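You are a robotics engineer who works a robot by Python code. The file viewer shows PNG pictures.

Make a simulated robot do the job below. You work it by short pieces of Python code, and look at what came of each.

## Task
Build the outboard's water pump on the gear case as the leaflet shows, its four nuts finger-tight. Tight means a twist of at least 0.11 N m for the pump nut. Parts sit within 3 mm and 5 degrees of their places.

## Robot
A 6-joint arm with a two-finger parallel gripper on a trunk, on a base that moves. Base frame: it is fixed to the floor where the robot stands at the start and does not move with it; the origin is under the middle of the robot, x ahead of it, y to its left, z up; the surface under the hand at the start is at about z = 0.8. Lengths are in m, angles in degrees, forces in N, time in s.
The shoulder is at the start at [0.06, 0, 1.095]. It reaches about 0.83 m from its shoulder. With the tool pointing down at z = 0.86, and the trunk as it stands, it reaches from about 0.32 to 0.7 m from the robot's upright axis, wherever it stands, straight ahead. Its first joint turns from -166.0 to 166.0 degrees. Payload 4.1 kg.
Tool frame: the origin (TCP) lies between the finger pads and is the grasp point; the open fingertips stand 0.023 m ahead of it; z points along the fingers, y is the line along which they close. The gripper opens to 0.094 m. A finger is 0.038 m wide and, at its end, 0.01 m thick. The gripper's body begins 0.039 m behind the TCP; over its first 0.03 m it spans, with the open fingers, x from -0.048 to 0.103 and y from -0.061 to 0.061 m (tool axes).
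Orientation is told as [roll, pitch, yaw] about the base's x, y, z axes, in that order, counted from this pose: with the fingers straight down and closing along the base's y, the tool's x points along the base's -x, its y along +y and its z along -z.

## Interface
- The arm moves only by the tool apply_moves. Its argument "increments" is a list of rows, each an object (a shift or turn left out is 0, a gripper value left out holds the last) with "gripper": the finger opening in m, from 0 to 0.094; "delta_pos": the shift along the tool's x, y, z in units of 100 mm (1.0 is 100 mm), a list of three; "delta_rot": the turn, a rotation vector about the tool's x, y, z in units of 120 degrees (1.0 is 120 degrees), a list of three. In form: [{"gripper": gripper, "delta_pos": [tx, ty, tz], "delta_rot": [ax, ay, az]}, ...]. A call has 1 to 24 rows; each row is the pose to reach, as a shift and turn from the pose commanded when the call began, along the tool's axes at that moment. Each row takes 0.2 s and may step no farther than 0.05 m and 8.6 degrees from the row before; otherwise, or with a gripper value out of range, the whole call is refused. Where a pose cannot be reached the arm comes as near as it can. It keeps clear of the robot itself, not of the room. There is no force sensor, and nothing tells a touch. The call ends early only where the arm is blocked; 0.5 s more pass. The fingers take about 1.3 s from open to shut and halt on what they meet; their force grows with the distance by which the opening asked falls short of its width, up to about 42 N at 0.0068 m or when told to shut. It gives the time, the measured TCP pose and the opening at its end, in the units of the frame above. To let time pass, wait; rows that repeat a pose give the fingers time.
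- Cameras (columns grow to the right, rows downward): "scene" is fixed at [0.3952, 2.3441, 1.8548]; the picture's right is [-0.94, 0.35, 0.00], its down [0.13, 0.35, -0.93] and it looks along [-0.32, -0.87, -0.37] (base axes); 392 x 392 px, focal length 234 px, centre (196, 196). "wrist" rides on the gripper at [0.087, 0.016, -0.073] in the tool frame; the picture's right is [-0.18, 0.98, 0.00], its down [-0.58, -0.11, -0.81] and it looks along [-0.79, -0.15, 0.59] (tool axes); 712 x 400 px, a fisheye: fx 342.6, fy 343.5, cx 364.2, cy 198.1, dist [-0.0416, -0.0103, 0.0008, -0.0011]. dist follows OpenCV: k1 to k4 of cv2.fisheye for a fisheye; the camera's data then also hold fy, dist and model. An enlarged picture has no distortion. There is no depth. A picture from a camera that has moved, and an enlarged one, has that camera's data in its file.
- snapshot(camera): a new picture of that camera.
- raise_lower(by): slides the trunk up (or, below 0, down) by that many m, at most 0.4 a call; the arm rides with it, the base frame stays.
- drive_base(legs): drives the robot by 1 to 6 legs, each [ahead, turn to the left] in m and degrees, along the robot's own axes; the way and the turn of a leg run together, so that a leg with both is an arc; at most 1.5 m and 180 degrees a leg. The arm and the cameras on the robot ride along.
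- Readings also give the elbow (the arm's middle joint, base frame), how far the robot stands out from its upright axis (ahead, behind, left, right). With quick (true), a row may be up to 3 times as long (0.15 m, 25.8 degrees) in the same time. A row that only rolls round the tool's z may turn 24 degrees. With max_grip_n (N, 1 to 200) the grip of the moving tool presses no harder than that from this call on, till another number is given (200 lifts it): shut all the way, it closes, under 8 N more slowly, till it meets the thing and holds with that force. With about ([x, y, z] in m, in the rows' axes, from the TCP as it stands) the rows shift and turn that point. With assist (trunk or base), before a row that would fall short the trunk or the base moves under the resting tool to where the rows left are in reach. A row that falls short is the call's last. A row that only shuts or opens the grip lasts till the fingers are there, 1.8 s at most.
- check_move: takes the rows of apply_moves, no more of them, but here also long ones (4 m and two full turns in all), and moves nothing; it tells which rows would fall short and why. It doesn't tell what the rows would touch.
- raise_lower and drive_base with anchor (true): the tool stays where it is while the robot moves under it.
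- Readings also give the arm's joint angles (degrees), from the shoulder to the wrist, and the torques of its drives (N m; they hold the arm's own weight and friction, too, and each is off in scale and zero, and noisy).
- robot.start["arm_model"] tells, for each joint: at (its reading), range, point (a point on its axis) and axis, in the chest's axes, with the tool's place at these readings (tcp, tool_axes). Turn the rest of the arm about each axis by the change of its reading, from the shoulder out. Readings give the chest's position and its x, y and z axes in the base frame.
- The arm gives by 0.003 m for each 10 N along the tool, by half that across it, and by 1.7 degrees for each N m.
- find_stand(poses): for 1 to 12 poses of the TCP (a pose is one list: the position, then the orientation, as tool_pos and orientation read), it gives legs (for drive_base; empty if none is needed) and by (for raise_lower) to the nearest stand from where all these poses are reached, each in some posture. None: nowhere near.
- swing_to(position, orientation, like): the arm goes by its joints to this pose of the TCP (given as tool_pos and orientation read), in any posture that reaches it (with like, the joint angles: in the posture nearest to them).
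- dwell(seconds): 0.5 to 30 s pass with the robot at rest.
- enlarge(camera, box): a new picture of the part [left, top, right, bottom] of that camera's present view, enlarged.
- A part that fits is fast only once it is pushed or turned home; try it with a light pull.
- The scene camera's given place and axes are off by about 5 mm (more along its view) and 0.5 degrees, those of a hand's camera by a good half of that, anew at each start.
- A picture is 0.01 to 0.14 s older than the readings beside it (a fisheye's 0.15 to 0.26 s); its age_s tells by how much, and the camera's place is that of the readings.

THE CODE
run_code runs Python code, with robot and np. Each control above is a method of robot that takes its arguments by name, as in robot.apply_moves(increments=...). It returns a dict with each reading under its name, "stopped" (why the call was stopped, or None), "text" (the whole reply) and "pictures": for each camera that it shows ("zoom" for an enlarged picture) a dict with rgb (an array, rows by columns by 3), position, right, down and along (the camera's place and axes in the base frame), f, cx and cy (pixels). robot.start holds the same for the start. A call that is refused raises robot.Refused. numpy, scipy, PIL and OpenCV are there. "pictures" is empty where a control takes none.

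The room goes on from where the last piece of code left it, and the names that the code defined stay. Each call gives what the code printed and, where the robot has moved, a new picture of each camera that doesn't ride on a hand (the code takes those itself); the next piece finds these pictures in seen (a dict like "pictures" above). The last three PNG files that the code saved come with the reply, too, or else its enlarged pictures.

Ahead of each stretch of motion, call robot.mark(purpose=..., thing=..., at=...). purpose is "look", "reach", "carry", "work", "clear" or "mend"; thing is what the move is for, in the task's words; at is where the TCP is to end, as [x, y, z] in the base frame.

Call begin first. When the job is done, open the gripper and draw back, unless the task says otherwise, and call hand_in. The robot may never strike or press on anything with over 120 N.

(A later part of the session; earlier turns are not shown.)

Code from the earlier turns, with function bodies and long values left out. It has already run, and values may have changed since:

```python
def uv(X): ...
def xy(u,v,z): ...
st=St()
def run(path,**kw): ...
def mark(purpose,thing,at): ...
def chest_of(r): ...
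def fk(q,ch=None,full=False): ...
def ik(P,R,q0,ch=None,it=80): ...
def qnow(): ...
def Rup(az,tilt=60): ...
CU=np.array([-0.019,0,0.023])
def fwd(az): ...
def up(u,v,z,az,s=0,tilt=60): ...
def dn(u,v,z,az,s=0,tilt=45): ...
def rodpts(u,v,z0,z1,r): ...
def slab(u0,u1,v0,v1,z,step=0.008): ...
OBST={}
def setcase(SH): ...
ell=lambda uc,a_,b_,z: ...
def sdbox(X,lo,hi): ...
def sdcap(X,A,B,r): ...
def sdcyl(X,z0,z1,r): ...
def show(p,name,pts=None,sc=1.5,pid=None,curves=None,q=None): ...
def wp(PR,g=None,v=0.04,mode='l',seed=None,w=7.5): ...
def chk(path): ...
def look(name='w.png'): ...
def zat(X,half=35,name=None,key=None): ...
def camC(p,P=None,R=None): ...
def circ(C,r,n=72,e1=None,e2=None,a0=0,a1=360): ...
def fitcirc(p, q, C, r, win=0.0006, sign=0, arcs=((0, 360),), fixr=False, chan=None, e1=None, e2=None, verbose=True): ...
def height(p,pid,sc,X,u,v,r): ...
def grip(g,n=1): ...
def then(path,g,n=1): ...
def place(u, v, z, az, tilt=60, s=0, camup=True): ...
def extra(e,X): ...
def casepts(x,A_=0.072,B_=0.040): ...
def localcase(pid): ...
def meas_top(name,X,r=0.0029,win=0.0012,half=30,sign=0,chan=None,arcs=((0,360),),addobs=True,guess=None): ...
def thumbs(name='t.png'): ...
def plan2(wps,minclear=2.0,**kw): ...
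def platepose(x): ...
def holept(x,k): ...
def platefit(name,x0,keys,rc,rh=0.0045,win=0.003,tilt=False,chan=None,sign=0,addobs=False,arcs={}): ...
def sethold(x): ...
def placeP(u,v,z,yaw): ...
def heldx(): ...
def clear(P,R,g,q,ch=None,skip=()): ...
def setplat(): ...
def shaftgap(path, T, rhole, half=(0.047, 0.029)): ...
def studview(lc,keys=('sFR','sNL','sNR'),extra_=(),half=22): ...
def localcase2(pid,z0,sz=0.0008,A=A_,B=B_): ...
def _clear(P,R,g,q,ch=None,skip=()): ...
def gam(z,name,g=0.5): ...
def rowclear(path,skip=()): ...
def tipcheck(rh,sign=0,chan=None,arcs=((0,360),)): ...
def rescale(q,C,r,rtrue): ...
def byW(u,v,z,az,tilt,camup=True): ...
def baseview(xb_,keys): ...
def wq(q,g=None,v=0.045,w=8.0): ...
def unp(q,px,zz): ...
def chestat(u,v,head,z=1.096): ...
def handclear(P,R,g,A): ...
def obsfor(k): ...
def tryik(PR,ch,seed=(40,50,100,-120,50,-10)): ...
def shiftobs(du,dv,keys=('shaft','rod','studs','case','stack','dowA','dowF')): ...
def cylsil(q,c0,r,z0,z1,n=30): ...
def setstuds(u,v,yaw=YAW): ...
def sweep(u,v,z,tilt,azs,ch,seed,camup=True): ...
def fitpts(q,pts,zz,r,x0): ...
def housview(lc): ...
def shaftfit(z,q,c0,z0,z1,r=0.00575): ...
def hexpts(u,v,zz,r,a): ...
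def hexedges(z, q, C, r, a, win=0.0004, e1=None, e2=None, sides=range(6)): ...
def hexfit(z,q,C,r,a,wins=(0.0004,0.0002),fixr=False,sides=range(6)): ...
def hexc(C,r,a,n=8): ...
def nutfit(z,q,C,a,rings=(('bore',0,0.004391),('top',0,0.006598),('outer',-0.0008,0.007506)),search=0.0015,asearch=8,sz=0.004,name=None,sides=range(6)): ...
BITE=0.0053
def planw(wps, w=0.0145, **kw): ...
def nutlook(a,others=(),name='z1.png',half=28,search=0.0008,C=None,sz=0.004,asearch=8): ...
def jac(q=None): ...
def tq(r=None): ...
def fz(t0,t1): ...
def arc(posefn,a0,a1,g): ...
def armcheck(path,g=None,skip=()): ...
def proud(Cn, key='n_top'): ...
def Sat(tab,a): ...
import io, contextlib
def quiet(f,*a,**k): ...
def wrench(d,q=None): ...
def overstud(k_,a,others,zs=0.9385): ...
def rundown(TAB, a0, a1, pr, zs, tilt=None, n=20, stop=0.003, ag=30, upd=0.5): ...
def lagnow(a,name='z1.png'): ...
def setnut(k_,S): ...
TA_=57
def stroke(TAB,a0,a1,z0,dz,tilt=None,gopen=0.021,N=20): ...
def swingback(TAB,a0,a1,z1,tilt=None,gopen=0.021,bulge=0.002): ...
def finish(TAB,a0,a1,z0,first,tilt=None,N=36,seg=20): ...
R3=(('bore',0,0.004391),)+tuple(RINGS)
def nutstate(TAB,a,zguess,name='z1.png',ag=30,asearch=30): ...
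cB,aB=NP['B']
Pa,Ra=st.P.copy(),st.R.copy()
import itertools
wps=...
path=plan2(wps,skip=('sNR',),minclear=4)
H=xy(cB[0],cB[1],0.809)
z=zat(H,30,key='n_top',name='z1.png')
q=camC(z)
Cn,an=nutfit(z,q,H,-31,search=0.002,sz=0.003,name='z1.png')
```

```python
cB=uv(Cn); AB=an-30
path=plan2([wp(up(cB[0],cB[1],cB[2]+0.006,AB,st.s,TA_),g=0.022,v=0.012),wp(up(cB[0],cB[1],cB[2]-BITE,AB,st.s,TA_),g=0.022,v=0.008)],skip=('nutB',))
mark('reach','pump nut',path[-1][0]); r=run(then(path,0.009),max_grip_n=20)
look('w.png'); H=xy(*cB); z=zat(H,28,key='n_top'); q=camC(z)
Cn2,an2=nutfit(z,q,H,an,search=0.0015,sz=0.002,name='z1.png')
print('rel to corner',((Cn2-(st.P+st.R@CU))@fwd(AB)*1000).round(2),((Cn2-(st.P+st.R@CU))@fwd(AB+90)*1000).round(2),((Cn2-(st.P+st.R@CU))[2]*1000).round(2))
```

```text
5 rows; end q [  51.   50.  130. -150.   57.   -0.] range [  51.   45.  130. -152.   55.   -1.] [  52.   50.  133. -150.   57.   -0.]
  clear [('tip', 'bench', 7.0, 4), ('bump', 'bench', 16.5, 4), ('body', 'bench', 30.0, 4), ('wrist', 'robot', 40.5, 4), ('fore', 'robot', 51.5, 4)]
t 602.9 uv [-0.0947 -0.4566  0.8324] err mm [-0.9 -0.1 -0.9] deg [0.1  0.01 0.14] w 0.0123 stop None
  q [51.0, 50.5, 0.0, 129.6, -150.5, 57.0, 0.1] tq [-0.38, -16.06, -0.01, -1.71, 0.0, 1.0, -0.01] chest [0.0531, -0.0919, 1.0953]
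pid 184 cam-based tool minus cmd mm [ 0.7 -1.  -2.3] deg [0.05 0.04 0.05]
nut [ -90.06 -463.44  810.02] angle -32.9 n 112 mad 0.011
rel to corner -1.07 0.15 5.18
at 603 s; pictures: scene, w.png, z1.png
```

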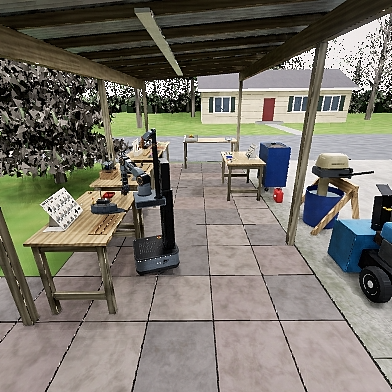

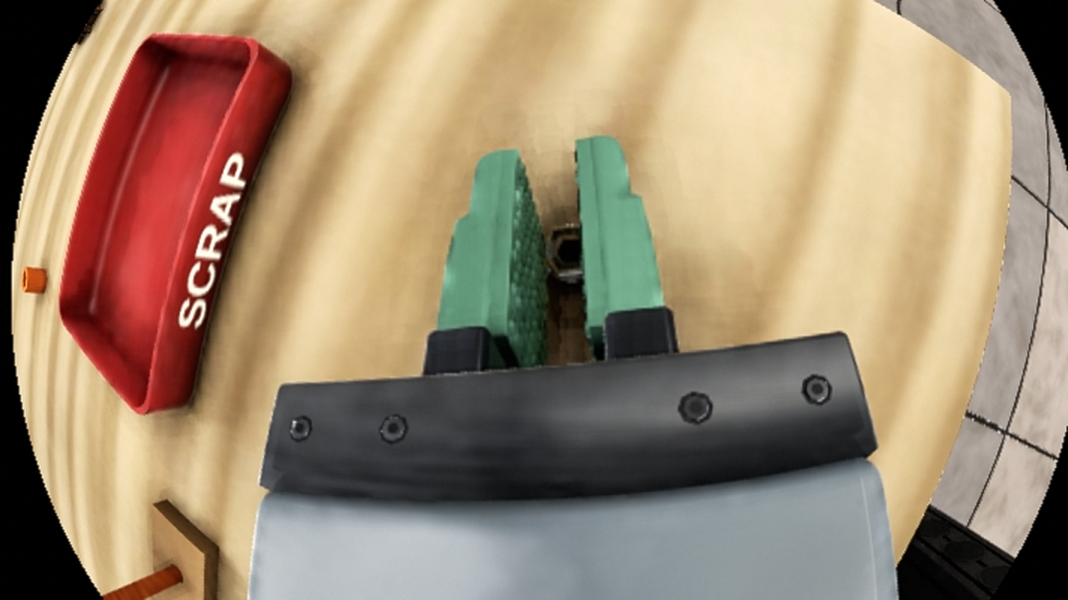

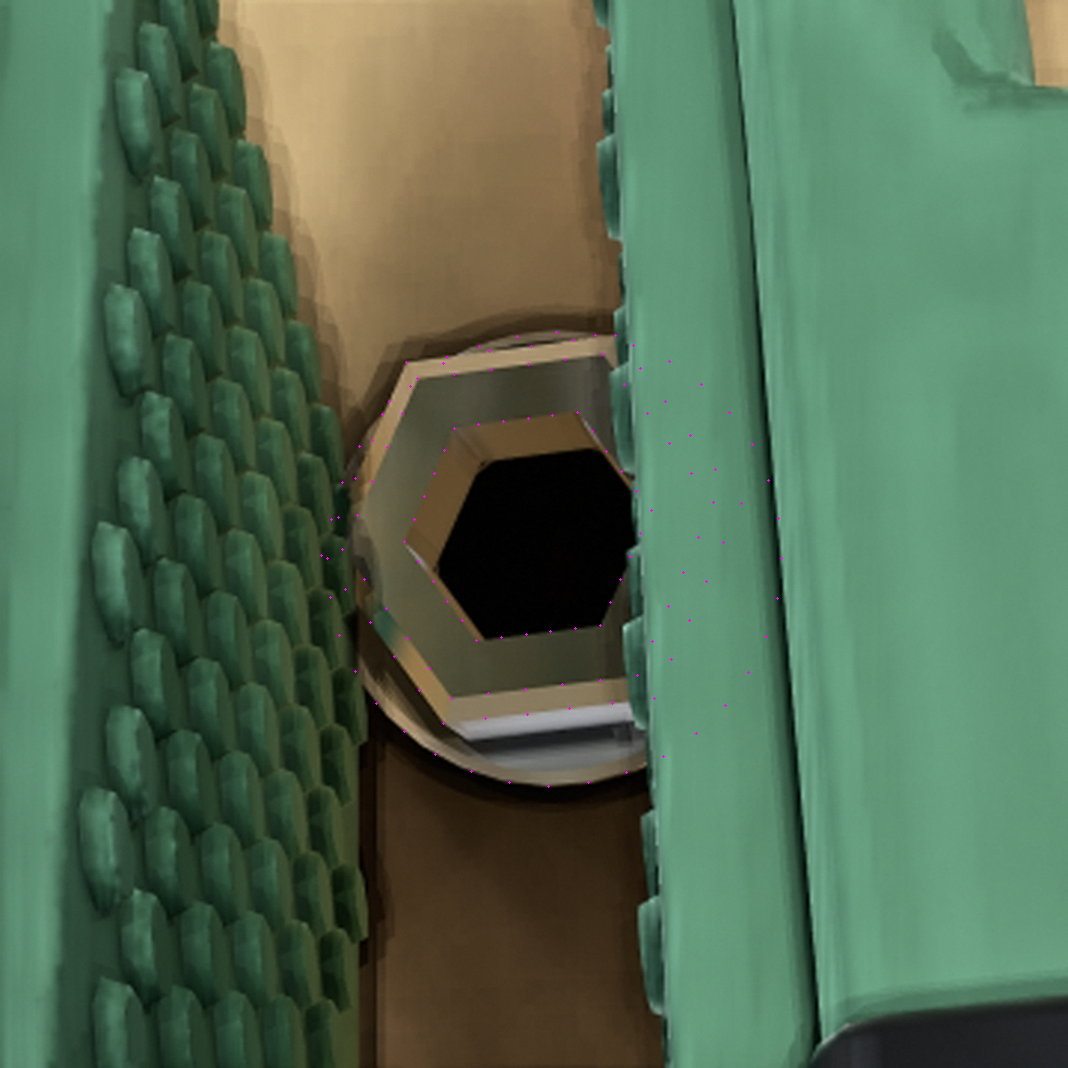

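```python
OBST.pop('nutB',None); sethold(np.r_[uv(Cn2),AB,0,0]); st.box=((-0.0085,-0.0085,-0.009),(0.0085,0.0085,0)); st.boxskip=()
SL=np.array([-0.0330,0.0161]); c2=uv(Cn2)
for A1 in (0,5):
  for u1,v1,a1 in itertools.product((-0.05,-0.062),(-0.04,-0.015),(-55,-40)):
    wps=[wp(placeP(c2[0],c2[1],0.865,AB),v=0.025),
         wp(placeP(u1,v1,0.968,a1),v=0.04,mode='j',w=7),
         wp(placeP(SL[0]-0.002,SL[1]-0.001,0.962,A1-6),v=0.02,mode='j'),
         wp(placeP(SL[0],SL[1],0.9515,A1),v=0.008)]
    buf=io.StringIO()
    with contextlib.redirect_stdout(buf):
        try: path=planw(wps,w=0.013,minclear=-100)
        except AssertionError as e: pass
    t=buf.getvalue(); print(A1,u1,v1,a1,'MISS' if 'miss' in t else '',len(path),t.split('range')[1].replace('\n',' '))
```

```text
0 -0.05 -0.04 -55  24  [ -25.   19.  125. -150.   43.  -32.] [ 51.  49. 141. -70.  64.  -0.]   clear [('tip', 'shaft', -3.1, 18), ('part', 'sNL', 2.1, 23), ('tip', 'sNL', 7.9, 23), ('part', 'shaft', 8.1, 18), ('finger', 'shaft', 10.3, 17)] 
0 -0.05 -0.04 -40  22  [ -24.   19.  130. -150.   43.  -30.] [ 51.  49. 141. -84.  57.  -0.]   clear [('part', 'sNL', 2.1, 21), ('tip', 'shaft', 5.2, 17), ('tip', 'sNL', 7.9, 21), ('tip', 'bench', 13.9, 0), ('part', 'tube', 15.1, 8)] 
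0 -0.05 -0.015 -55  25  [ -27.   19.  121. -150.   43.  -33.] [ 51.  49. 141. -67.  66.  -0.]   clear [('tip', 'shaft', -4.5, 18), ('part', 'sNL', 2.1, 24), ('body', 'shaft', 2.3, 13), ('part', 'shaft', 6.7, 18), ('tip', 'sNL', 7.9, 24)] 
0 -0.05 -0.015 -40  23  [ -27.   19.  130. -150.   43.  -32.] [ 51.  49. 141. -81.  59.  -0.]   clear [('part', 'sNL', 2.1, 22), ('tip', 'shaft', 5.4, 17), ('tip', 'sNL', 7.9, 22), ('tip', 'tube', 11.0, 8), ('part', 'tube', 11.9, 8)] 
0 -0.062 -0.04 -55  24  [ -26.   19.  127. -150.   43.  -31.] [ 51.  49. 141. -69.  65.  -0.]   clear [('tip', 'shaft', -0.1, 18), ('part', 'sNL', 2.1, 23), ('tip', 'sNL', 7.9, 23), ('part', 'shaft', 12.9, 18), ('tip', 'bench', 14.1, 0)] 
0 -0.062 -0.04 -40  22  [ -26.   18.  130. -150.   43.  -30.] [ 51.  49. 141. -83.  57.  -0.]   clear [('part', 'sNL', 2.1, 21), ('tip', 'sNL', 7.9, 21), ('tip', 'shaft', 8.8, 20), ('tip', 'bench', 13.9, 0), ('part', 'tube', 17.4, 8)] 
0 -0.062 -0.015 -55  25  [ -28.   19.  123. -150.   43.  -32.] [ 51.  49. 141. -67.  66.  -0.]   clear [('tip', 'shaft', -0.4, 19), ('part', 'sNL', 2.1, 24), ('tip', 'sNL', 7.9, 24), ('body', 'shaft', 9.5, 13), ('part', 'shaft', 11.2, 19)] 
0 -0.062 -0.015 -40  23  [ -28.   19.  130. -150.   43.  -31.] [ 51.  49. 141. -80.  59.  -0.]   clear [('part', 'sNL', 2.1, 22), ('tip', 'sNL', 7.9, 22), ('tip', 'shaft', 8.8, 21), ('tip', 'tube', 12.0, 8), ('part', 'tube', 13.7, 8)] 
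5 -0.05 -0.04 -55  25  [ -24.   18.  125. -150.   42.  -32.] [ 51.  49. 143. -70.  64.  -0.]   clear [('tip', 'shaft', -7.8, 19), ('part', 'sNL', 2.1, 24), ('part', 'shaft', 2.9, 19), ('finger', 'shaft', 5.4, 18), ('body', 'shaft', 13.5, 14)] 
5 -0.05 -0.04 -40  23  [ -24.   18.  130. -150.   42.  -30.] [ 51.  49. 143. -84.  57.  -0.]   clear [('tip', 'shaft', 1.5, 17), ('part', 'sNL', 2.1, 22), ('tip', 'bench', 13.8, 0), ('tip', 'tube', 14.6, 8), ('part', 'shaft', 15.4, 17)] 
5 -0.05 -0.015 -55  26  [ -27.   18.  121. -150.   42.  -33.] [ 51.  49. 143. -67.  66.  -0.]   clear [('tip', 'shaft', -9.6, 19), ('body', 'shaft', -0.3, 14), ('part', 'shaft', -0.3, 19), ('part', 'sNL', 2.1, 25), ('finger', 'shaft', 6.6, 18)] 
5 -0.05 -0.015 -40  24  [ -27.   18.  130. -150.   42.  -32.] [ 51.  49. 143. -81.  58.  -0.]   clear [('part', 'sNL', 2.1, 23), ('tip', 'shaft', 2.3, 18), ('tip', 'tube', 11.7, 8), ('body', 'shaft', 12.6, 14), ('part', 'tube', 13.6, 8)] 
5 -0.062 -0.04 -55  25  [ -25.   18.  127. -150.   42.  -31.] [ 51.  49. 143. -69.  65.  -0.]   clear [('tip', 'shaft', -4.5, 19), ('part', 'sNL', 2.1, 24), ('part', 'shaft', 7.3, 19), ('finger', 'shaft', 11.3, 18), ('tip', 'bench', 13.9, 0)] 
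5 -0.062 -0.04 -40  23  [ -25.   18.  130. -150.   42.  -29.] [ 51.  49. 143. -83.  57.  -0.]   clear [('part', 'sNL', 2.1, 22), ('tip', 'shaft', 7.1, 17), ('tip', 'bench', 13.8, 0), ('tip', 'tube', 17.3, 8), ('part', 'tube', 18.7, 8)] 
5 -0.062 -0.015 -55  26  [ -28.   18.  123. -150.   42.  -32.] [ 51.  49. 143. -67.  67.  -0.]   clear [('tip', 'shaft', -5.8, 19), ('part', 'sNL', 2.1, 25), ('part', 'shaft', 5.4, 19), ('body', 'shaft', 10.0, 14), ('finger', 'shaft', 13.0, 19)] 
5 -0.062 -0.015 -40  24  [ -28.   18.  130. -150.   42.  -31.] [ 51.  49. 143. -80.  59.  -0.]   clear [('part', 'sNL', 2.1, 23), ('tip', 'shaft', 7.6, 23), ('tip', 'tube', 12.3, 8), ('tip', 'bench', 13.7, 0), ('part', 'tube', 15.4, 8)]
at 603 s; pictures: none, as the robot has not moved
```

```python
for tl in (57,):
    out=[]; q_=None
    for a in (25,20,15,10,5,0,-20,-40,-60,-80,-100,-110,-120,-125,-130,-140,-150):
        q_=np.array([-14,20,145,-142,45,-11.])
        for aa in np.linspace(0,a,10): 
            P,R=up(SL[0],SL[1],0.9350-BITE,aa,-0.0007,tl); q_,e=ik(P,R,q_)
        cl=_clear(P,R,0.021,q_,None,('sNL',))
        c_=[x for x in cl if x[2]!='hous'][:2]; h_=[x for x in cl if x[2]=='hous'][0]
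        print(a,c_,h_[0],f' MISS{e*1000:.0f}' if e>5e-4 else '',q_.round(0))
```

```text
25 [(8.7, 'finger', 'sNR'), (27.8, 'camera', 'shaft')] 3.0  MISS64 [  -8.   21.  146. -164.   44.   -0.]
20 [(10.0, 'finger', 'sNR'), (30.4, 'camera', 'shaft')] 3.0  MISS25 [ -10.   21.  145. -164.   43.   -3.]
15 [(11.8, 'finger', 'sNR'), (32.8, 'camera', 'shaft')] 3.1  [ -13.   21.  144. -160.   43.   -6.]
10 [(13.7, 'finger', 'sNR'), (35.0, 'camera', 'shaft')] 3.0  [ -16.   22.  144. -151.   44.   -9.]
5 [(36.9, 'camera', 'shaft'), (131.9, 'tip', 'bench')] 3.1  [ -19.   22.  142. -141.   44.  -11.]
0 [(38.6, 'camera', 'shaft'), (131.9, 'tip', 'bench')] 3.0  [ -21.   23.  141. -132.   45.  -14.]
-20 [(42.4, 'camera', 'shaft'), (131.9, 'tip', 'bench')] 3.0  [ -27.   27.  132. -100.   51.  -25.]
-40 [(43.5, 'camera', 'shaft'), (131.9, 'tip', 'bench')] 3.1  [-29.  32. 121. -76.  60. -31.]
-60 [(43.9, 'camera', 'shaft'), (85.3, 'flange', 'shaft')] 3.0  [-28.  38. 109. -59.  71. -34.]
-80 [(39.7, 'block', 'shaft'), (43.5, 'camera', 'shaft')] 3.0  [-26.  44.  97. -45.  82. -32.]
-100 [(12.4, 'finger', 'shaft'), (29.4, 'block', 'shaft')] 3.0  [-22.  50.  86. -33.  93. -27.]
-110 [(11.1, 'finger', 'shaft'), (23.9, 'block', 'shaft')] 3.0  [-19.  52.  81. -28.  98. -24.]
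-120 [(11.2, 'finger', 'shaft'), (18.3, 'block', 'shaft')] 3.0  [-17.  54.  76. -22. 103. -20.]
-125 [(11.0, 'finger', 'shaft'), (15.5, 'block', 'shaft')] 3.0  [-15.  55.  74. -19. 104. -17.]
-130 [(10.5, 'finger', 'shaft'), (12.7, 'block', 'shaft')] 3.0  [-14.  56.  73. -16. 106. -15.]
-140 [(6.9, 'body', 'shaft'), (7.6, 'block', 'shaft')] 3.0  [-11.  57.  70. -10. 109.  -9.]
-150 [(0.6, 'body', 'shaft'), (3.4, 'block', 'shaft')] 3.0  [ -9.  58.  69.  -3. 110.  -3.]
at 603 s; pictures: none, as the robot has not moved
```

```python
A1=0
wps=[wp(placeP(c2[0],c2[1],0.875,AB),v=0.025),
     wp(placeP(-0.062,-0.04,0.970,-40),v=0.04,mode='j',w=7),
     wp(placeP(SL[0]-0.003,SL[1]-0.001,0.963,A1-6),v=0.02,mode='j'),
     wp(placeP(SL[0],SL[1],0.9520,A1),v=0.008)]
path=planw(wps,w=0.013,minclear=2)
mark('carry','pump nut',path[-1][0]); r=run(path)
look('w.png'); Cn4,Cs,xl=overstud('sNL',A1,['sFL'],zs=0.9385)
```

```text
23 rows; end q [ -21.   19.  141. -130.   43.  -18.] range [ -26.   18.  130. -150.   43.  -30.] [ 51.  49. 141. -83.  57.  -0.]
  clear [('part', 'sNL', 2.6, 22), ('tip', 'shaft', 8.1, 22), ('tip', 'bench', 13.7, 0), ('part', 'sNR', 20.2, 17), ('bump', 'bench', 23.1, 0)]
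t 608.0 uv [-0.0447  0.0144  0.9752] err mm [-3.8 -1.5 -0.1] deg [-0.05  0.02 -0.12] w 0.0123 stop None
  q [-21.1, 19.3, 0.0, 141.5, -129.7, 43.2, -17.6] tq [-0.21, -12.08, 0.21, -4.1, -0.11, 0.99, -0.04] chest [0.0532, -0.0918, 1.0953]
pid 185 cam-based tool minus cmd mm [-1.8 -0.3 -0.4] deg [-0.17  0.06 -0.15]
nut [-32.9   16.09 952.06] angle 30.1 n 112 mad 0.011
sFL [ 40.29  16.56 938.5 ] dia 5.94 moved [1.68 1.24]
sNL [-31.91  17.01 938.5 ] dia 5.92 moved [1.09 0.91]
local case [  3.9   -3.25 938.92] -0.38 res [ 0.3 -0.  -0.3  0.   1.1  0.2]
at 608 s; pictures: scene, w.png, t.png, z1.png
```

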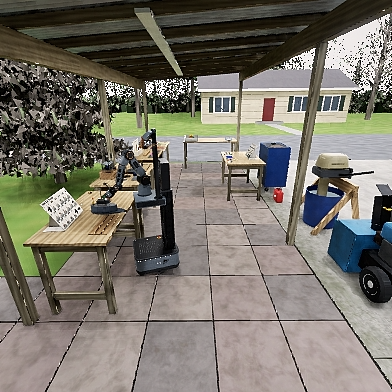

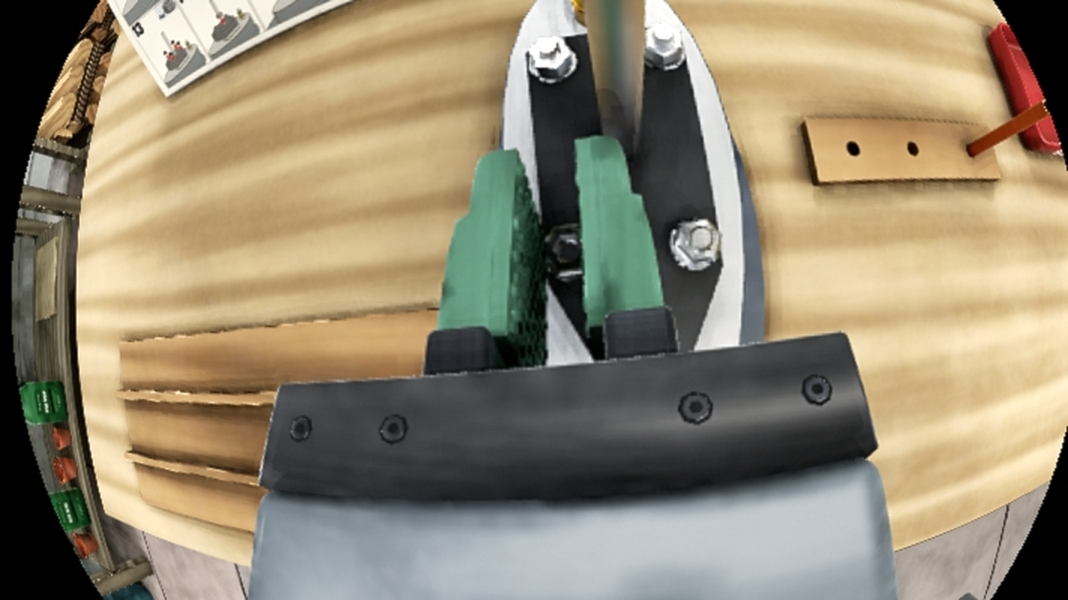

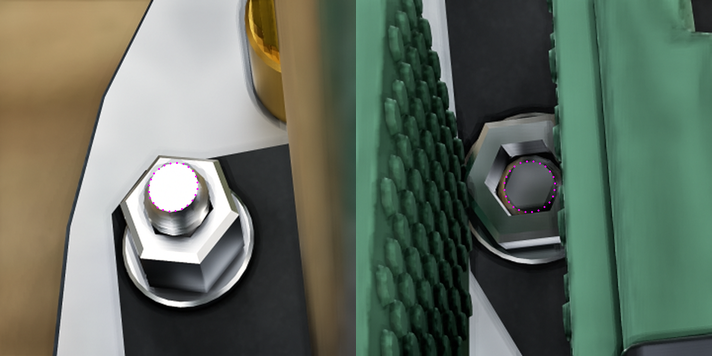

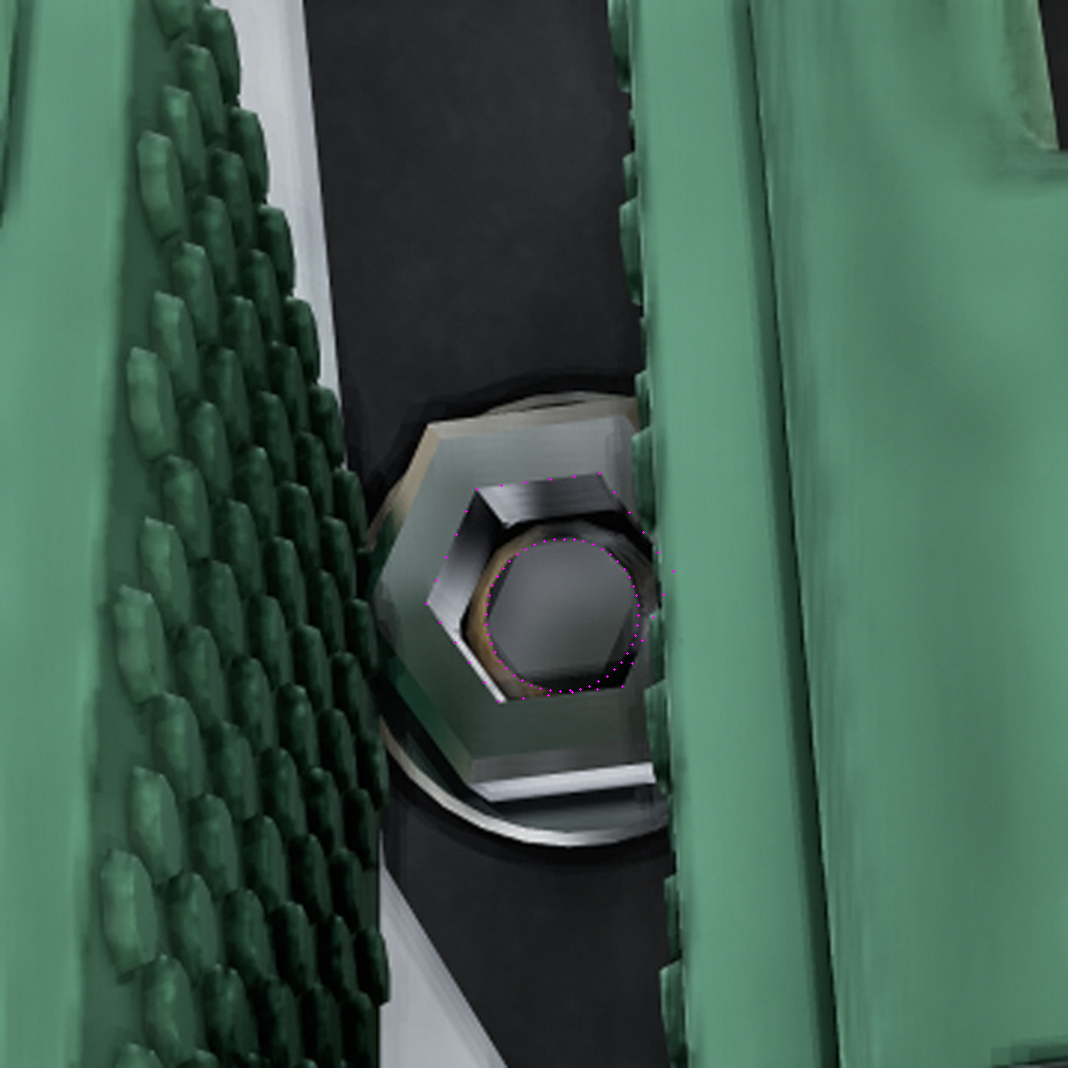

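```python
sethold(np.r_[uv(Cn4),A1,0,0]); st.boxskip=('sNL','hous')
S=np.array([-0.0321,0.0169]); t0=tq()
path=planw([wp(placeP(S[0],S[1],0.9500,A1),v=0.003),wp(placeP(S[0],S[1],0.9398,A1),v=0.003)],w=0.013,skip=('sNL',))
mark('carry','pump nut',path[-1][0]); r=run(path,max_grip_n=20)
print('fz',fz(t0,tq()))
quiet(look,'w.png'); H=st.P+st.R@st.hold; z=zat(H,28,key='n_top'); q=camC(z)
Cn,an=nutfit(z,q,H,A1+30,rings=R3,search=0.0008,sz=0.001,name='z1.png'); pr=proud(Cn)
print('nut in hand shift',((st.R.T@(Cn-st.P)-st.hold)*1000).round(2))
```

```text
6 rows; end q [ -21.   22.  141. -132.   44.  -15.] range [ -21.   19.  141. -132.   43.  -18.] [ -21.   22.  141. -130.   44.  -15.]
  clear [('tip', 'shaft', 7.6, 4), ('finger', 'hous', 19.9, 5), ('part', 'shaft', 22.9, 2), ('finger', 'shaft', 25.4, 2), ('bump', 'hous', 27.5, 5)]
t 609.3 uv [-0.0432  0.0177  0.9637] err mm [-3.1  0.9  0.7] deg [-0.05  0.02  0.38] w 0.0123 stop None
  q [-20.9, 21.9, 0.0, 141.1, -132.2, 44.5, -15.0] tq [-0.27, -11.52, 0.25, -4.19, 0.03, 1.16, 0.06] chest [0.0531, -0.0916, 1.0953]
fz -0.44390587393324527
nut [-32.09  16.92 939.63] angle 29.9 n 118 mad 0.013
stud proud -1.39 side 0.05 dia 5.9
nut in hand shift [-0.14 -0.02  0.1 ]
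at 609 s; pictures: scene, w.png, z1.png
```

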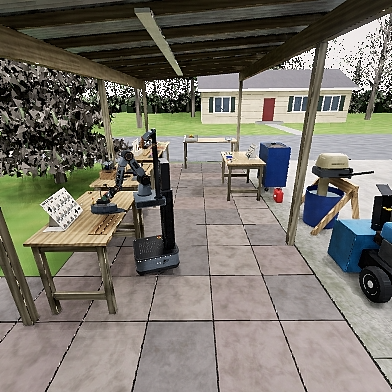

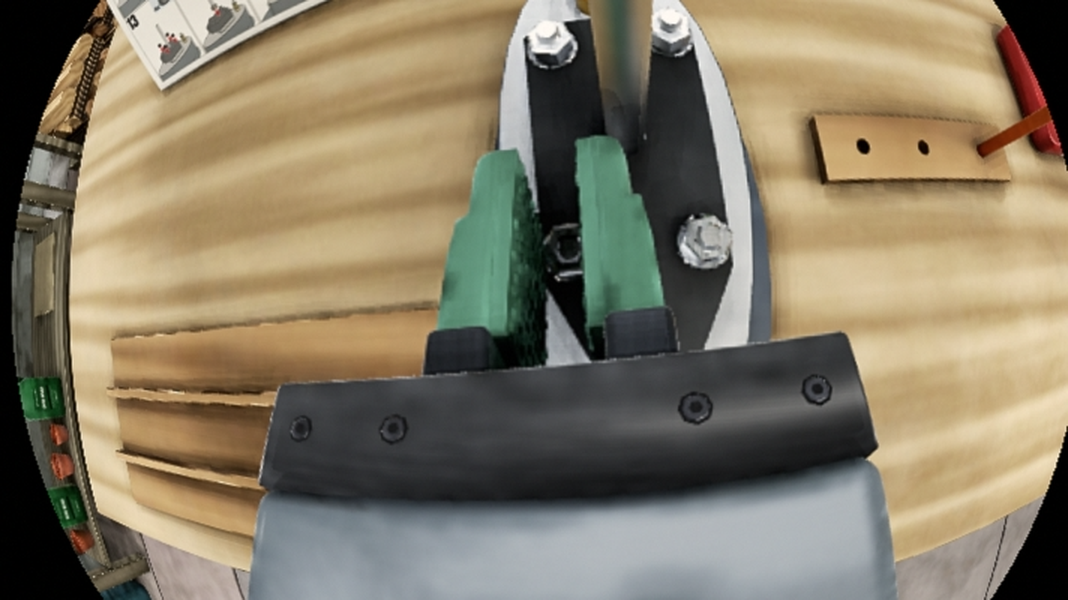

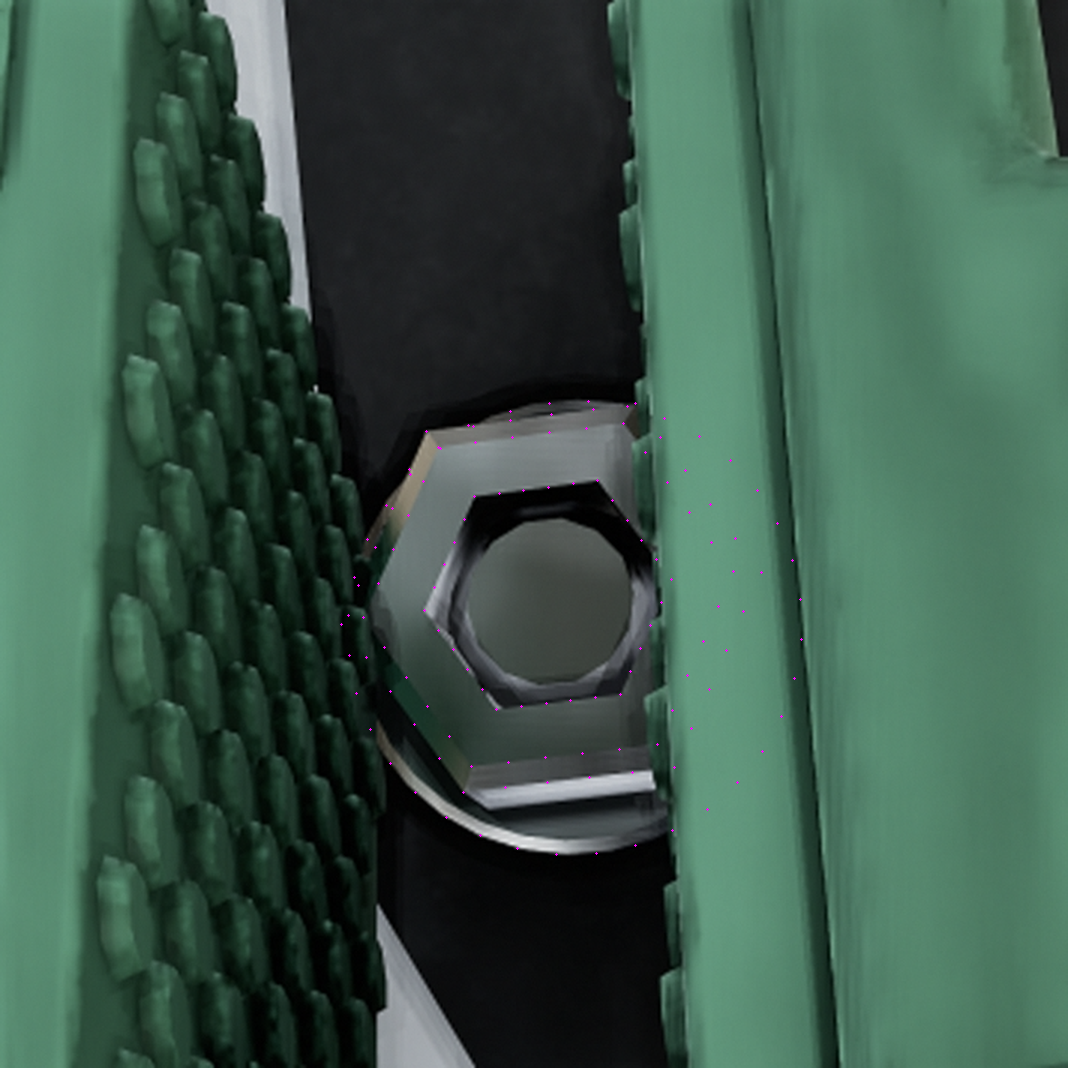

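```python
TAB={0:(-0.0323,0.0168),-130:(-0.0333,0.0161)}
path=arc(lambda a,t:placeP(*Sat(TAB,a),0.9398-0.0005*min(1,6*t)-0.0004*t,a),0,-130,0.009); armcheck(path,0.013,('sNL',))
mark('work','pump nut',path[-1][0]); r=run(path,max_grip_n=20)
quiet(look,'w.png'); H=st.P+st.R@st.hold; z=zat(H,28,key='n_top'); q=camC(z)
Cn,an=nutfit(z,q,H,-130+30,rings=R3,search=0.0012,sz=0.001,name='z1.png'); pr=proud(Cn)
print('nut in hand shift',((st.R.T@(Cn-st.P)-st.hold)*1000).round(2))
```

```text
rows 17 ik 0.01 least gap (7.0, 'tip', 'hous') end q [-14.  56.  73. -16. 106. -15.]
t 613.1 uv [-0.0292  0.0229  0.9626] err mm [-0.9  0.6  0.5] deg [ 0.24 -0.09  0.21] w 0.0123 stop None
  q [-14.2, 55.4, 0.0, 73.5, -15.8, 106.1, -14.8] tq [-0.86, -18.65, 0.45, -4.38, 0.36, 0.63, -0.04] chest [0.0531, -0.092, 1.0954]
nut [-33.39  15.91 938.71] angle -99.8 n 112 mad 0.009
stud proud -0.88 side -0.02 dia 5.95
nut in hand shift [-0.05 -0.05  0.27]
at 613 s; pictures: scene, w.png, z1.png
```

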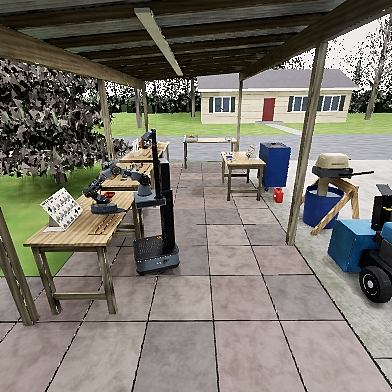

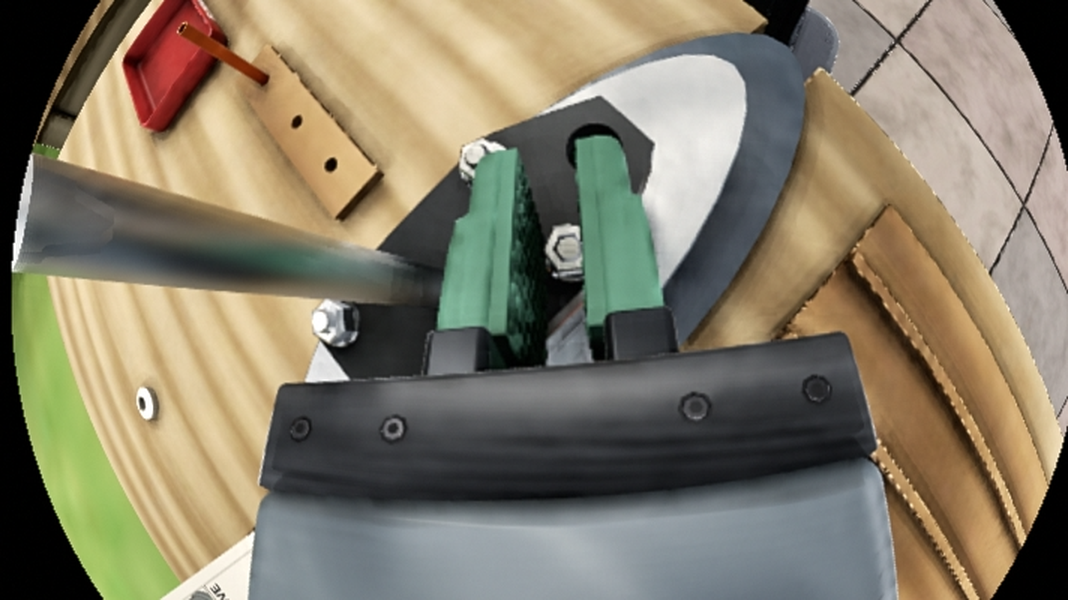

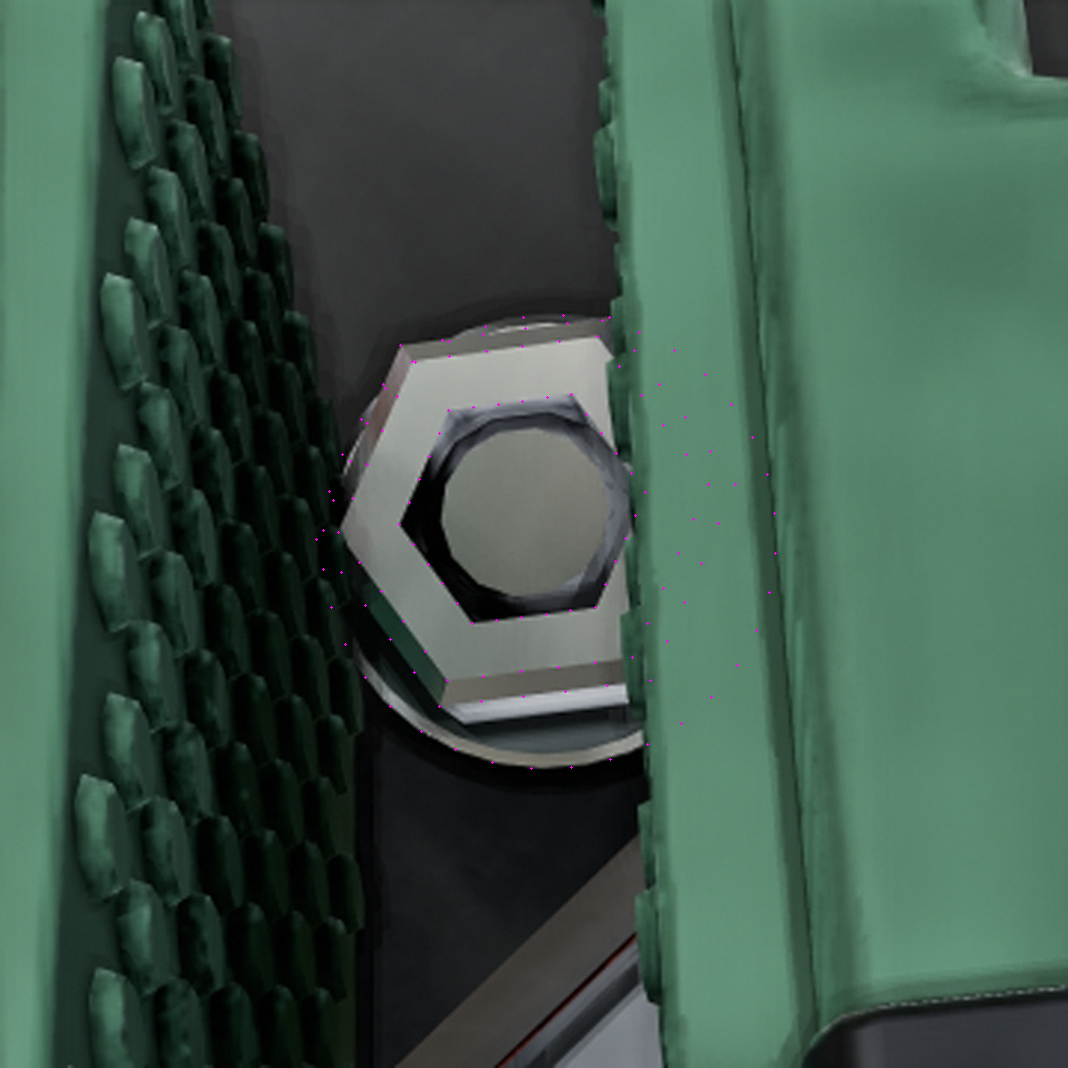

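```python
TAB={-10:(-0.0325,0.0167),-130:(-0.0333,0.0160)}
mark('work','pump nut',st.P); r=quiet(run,grip(0.021)); st.box=None
Cn,rel,pr=nutstate(TAB,-130,0.9395,ag=30,asearch=10)
assert abs(pr+0.0009)<0.0004
TAB[-130]=tuple(uv(Cn)[:2]); ZS_=[0.9388,0.5*(Cn[2]+pr)+0.5*0.9388]
out=rundown(TAB,-10,-130,pr,ZS_,TA_,n=5,ag=rel); print(out,TAB,ZS_)
```

```text
t 613.9 heading -130 nut [-33.2  16.7 940.1] rel angle 30.2 proud -0.81 w 0.0215
t 617.4 heading -10 nut [-31.7  17.6 940.3] rel angle 30.5 proud -0.79 w 0.0215
t 622.1 heading -130 nut [-32.8  16.3 938.8] rel angle 30.1 proud -0.35 w 0.0215
t 625.5 heading -10 nut [-31.7  17.2 940. ] rel angle 30.8 proud -0.38 w 0.0215
t 631.1 heading -130 nut [-32.7  16.8 939.4] rel angle 30.1 proud 0.10 w 0.0215
t 634.7 heading -10 nut [-32.4  16.7 939. ] rel angle 30.1 proud 0.05 w 0.0215
t 639.7 heading -130 nut [-33.   16.8 938.9] rel angle 30.2 proud 0.50 w 0.0215
t 643.3 heading -10 nut [-32.2  16.7 938.2] rel angle 30.1 proud 0.48 w 0.0215
t 648.0 heading -130 nut [-32.9  16.6 938.3] rel angle 30.1 proud 0.95 w 0.0215
t 651.3 heading -10 nut [-32.   17.6 938.4] rel angle 32.6 proud 0.83 w 0.0215
t 656.1 heading -130 nut [-32.9  16.9 938.1] rel angle 30.0 proud 1.38 w 0.0215
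(np.float64(0.0013223149946569382), np.float64(30.016514114411464), -130) {-10: (np.float64(-0.032104409292266094), np.float64(0.017227651764271608)), -130: (np.float64(-0.03288194421154743), np.float64(0.016771671207785832))} [np.float64(0.9390853311500071), np.float64(0.939215597730853)]
at 656 s; pictures: scene, w.png, z1.png
```

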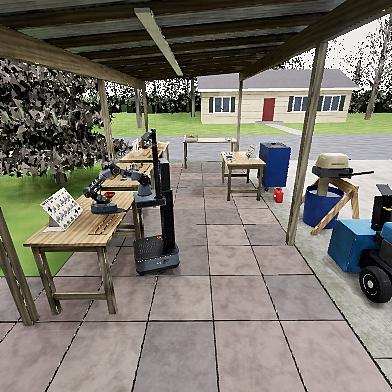

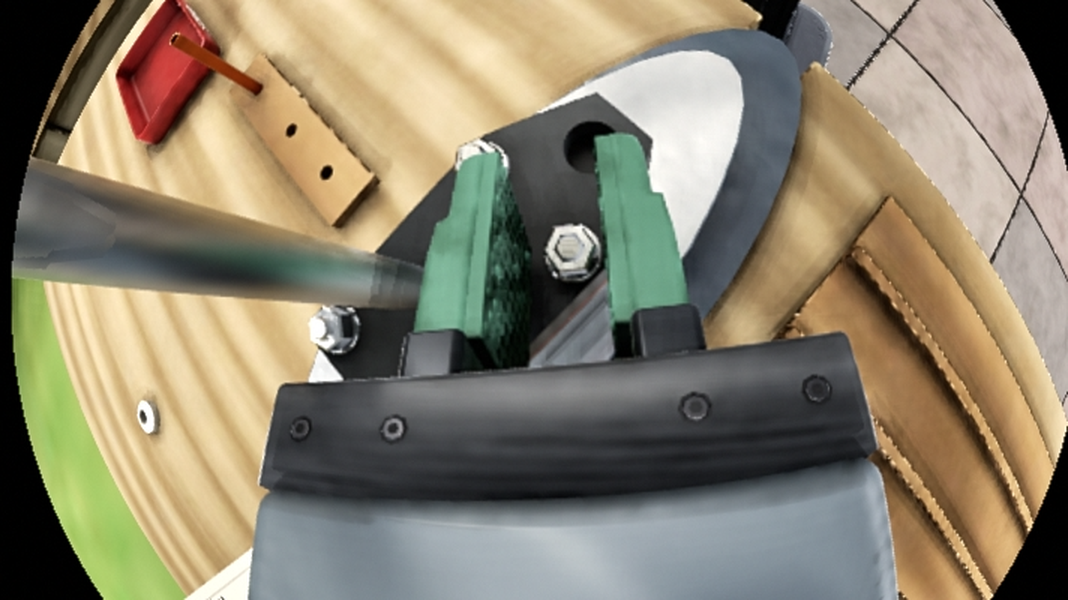

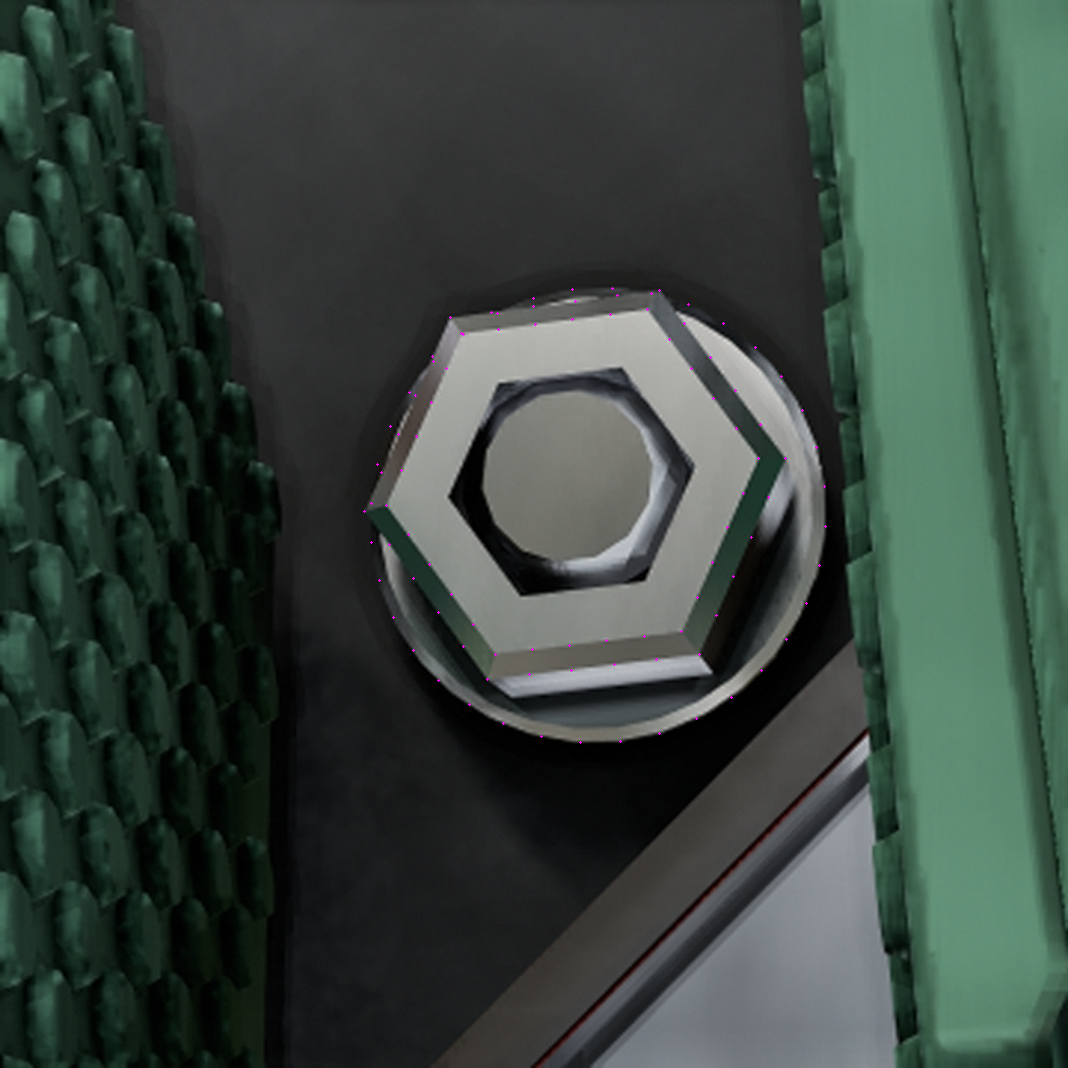

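```python
out=rundown(TAB,-10,-130,out[0],ZS_,TA_,n=6,ag=out[1],stop=0.0036); print(out,TAB,ZS_)
```

```text
t 659.7 heading -10 nut [-32.   17.1 938.3] rel angle 29.9 proud 1.31 w 0.0215
t 664.7 heading -130 nut [-33.2  16.7 937.1] rel angle 30.3 proud 1.75 w 0.0215
t 668.2 heading -10 nut [-32.1  17.1 937.7] rel angle 30.4 proud 1.62 w 0.0215
t 673.0 heading -130 nut [-32.4  16.8 937.5] rel angle 30.8 proud 2.06 w 0.0215
t 676.4 heading -10 nut [-32.1  17.5 936.8] rel angle 31.3 proud 2.07 w 0.0215
t 681.4 heading -130 nut [-33.   16.5 936.8] rel angle 30.1 proud 2.46 w 0.0215
t 684.8 heading -10 nut [-31.8  17.2 936.9] rel angle 31.2 proud 2.47 w 0.0215
t 689.6 heading -130 nut [-32.8  16.4 936.6] rel angle 30.1 proud 2.96 w 0.0215
t 693.1 heading -10 nut [-32.8  17.1 936.4] rel angle 30.4 proud 2.95 w 0.0215
t 697.8 heading -130 nut [-33.2  16.5 935.9] rel angle 30.1 proud 3.34 w 0.0215
t 701.3 heading -10 nut [-32.2  17.7 936. ] rel angle 30.3 proud 3.30 w 0.0215
t 706.0 heading -130 nut [-32.6  16.3 936. ] rel angle 30.4 proud 3.73 w 0.0215
(np.float64(0.00374408431417633), np.float64(30.351893243844657), -130) {-10: (np.float64(-0.032262399448727566), np.float64(0.01745037858780745)), -130: (np.float64(-0.032804487686693126), np.float64(0.016398914068131702))} [np.float64(0.9392951822338611), np.float64(0.9394760603568375)]
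at 706 s; pictures: scene, w.png, z1.png
```

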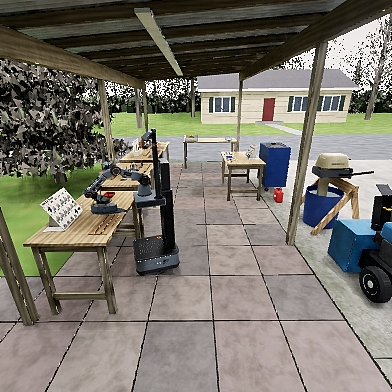

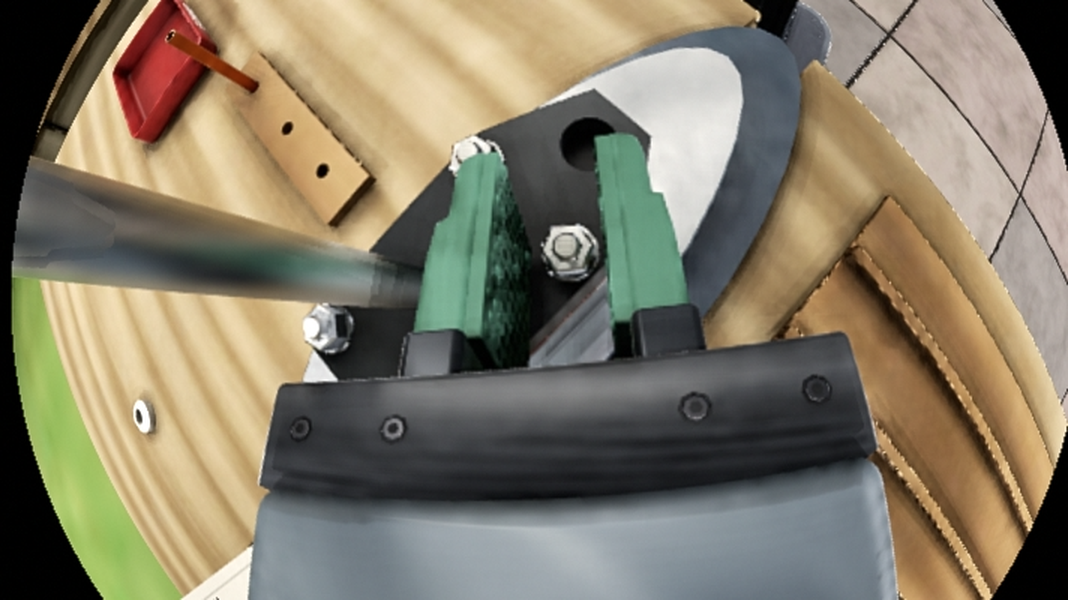

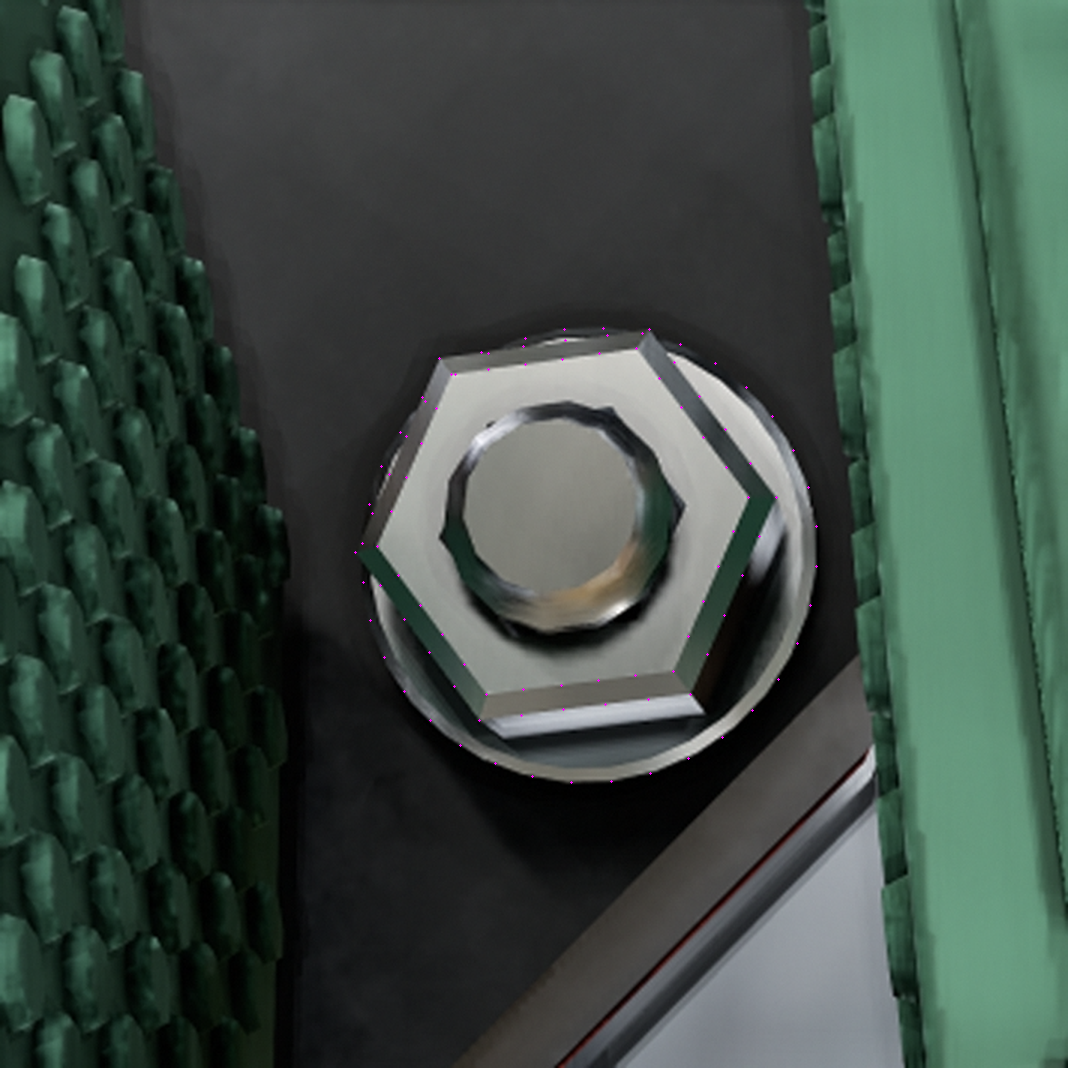

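```python
zt=0.9393-0.0037
quiet(swingback,TAB,-130,-10,zt,TA_); Cn,rel,pr=nutstate(TAB,-10,zt,ag=30,asearch=10)
assert abs(rel-30)<5 and np.linalg.norm(uv(Cn)[:2]-Sat(TAB,-10))<0.0013
res=finish(TAB,-10,-135,zt,68,TA_,N=36,seg=16); print(res)
```

```text
t 709.6 heading -10 nut [-32.2  17.  935.4] rel angle 30.4 proud 3.67 w 0.0215
t 712.6 heading -78 lag 2.0 w 0.0126 tq [ -0.42 -17.68  -5.34  -0.45   0.6    0.26]
t 713.5 heading -94 lag 3.0 w 0.0122 tq [  0.25 -19.09  -5.34  -0.58   0.74   0.09]
t 714.5 heading -110 lag 4.0 w 0.0123 tq [  0.4  -20.07  -5.32  -0.32   0.91   0.16]
t 715.4 heading -126 lag 14.0 w 0.0133 tq [  0.34 -20.7   -5.2    0.     1.1    0.18]
(-126, np.float64(14.0), True)
at 715 s; pictures: scene, w.png, z1.png
```

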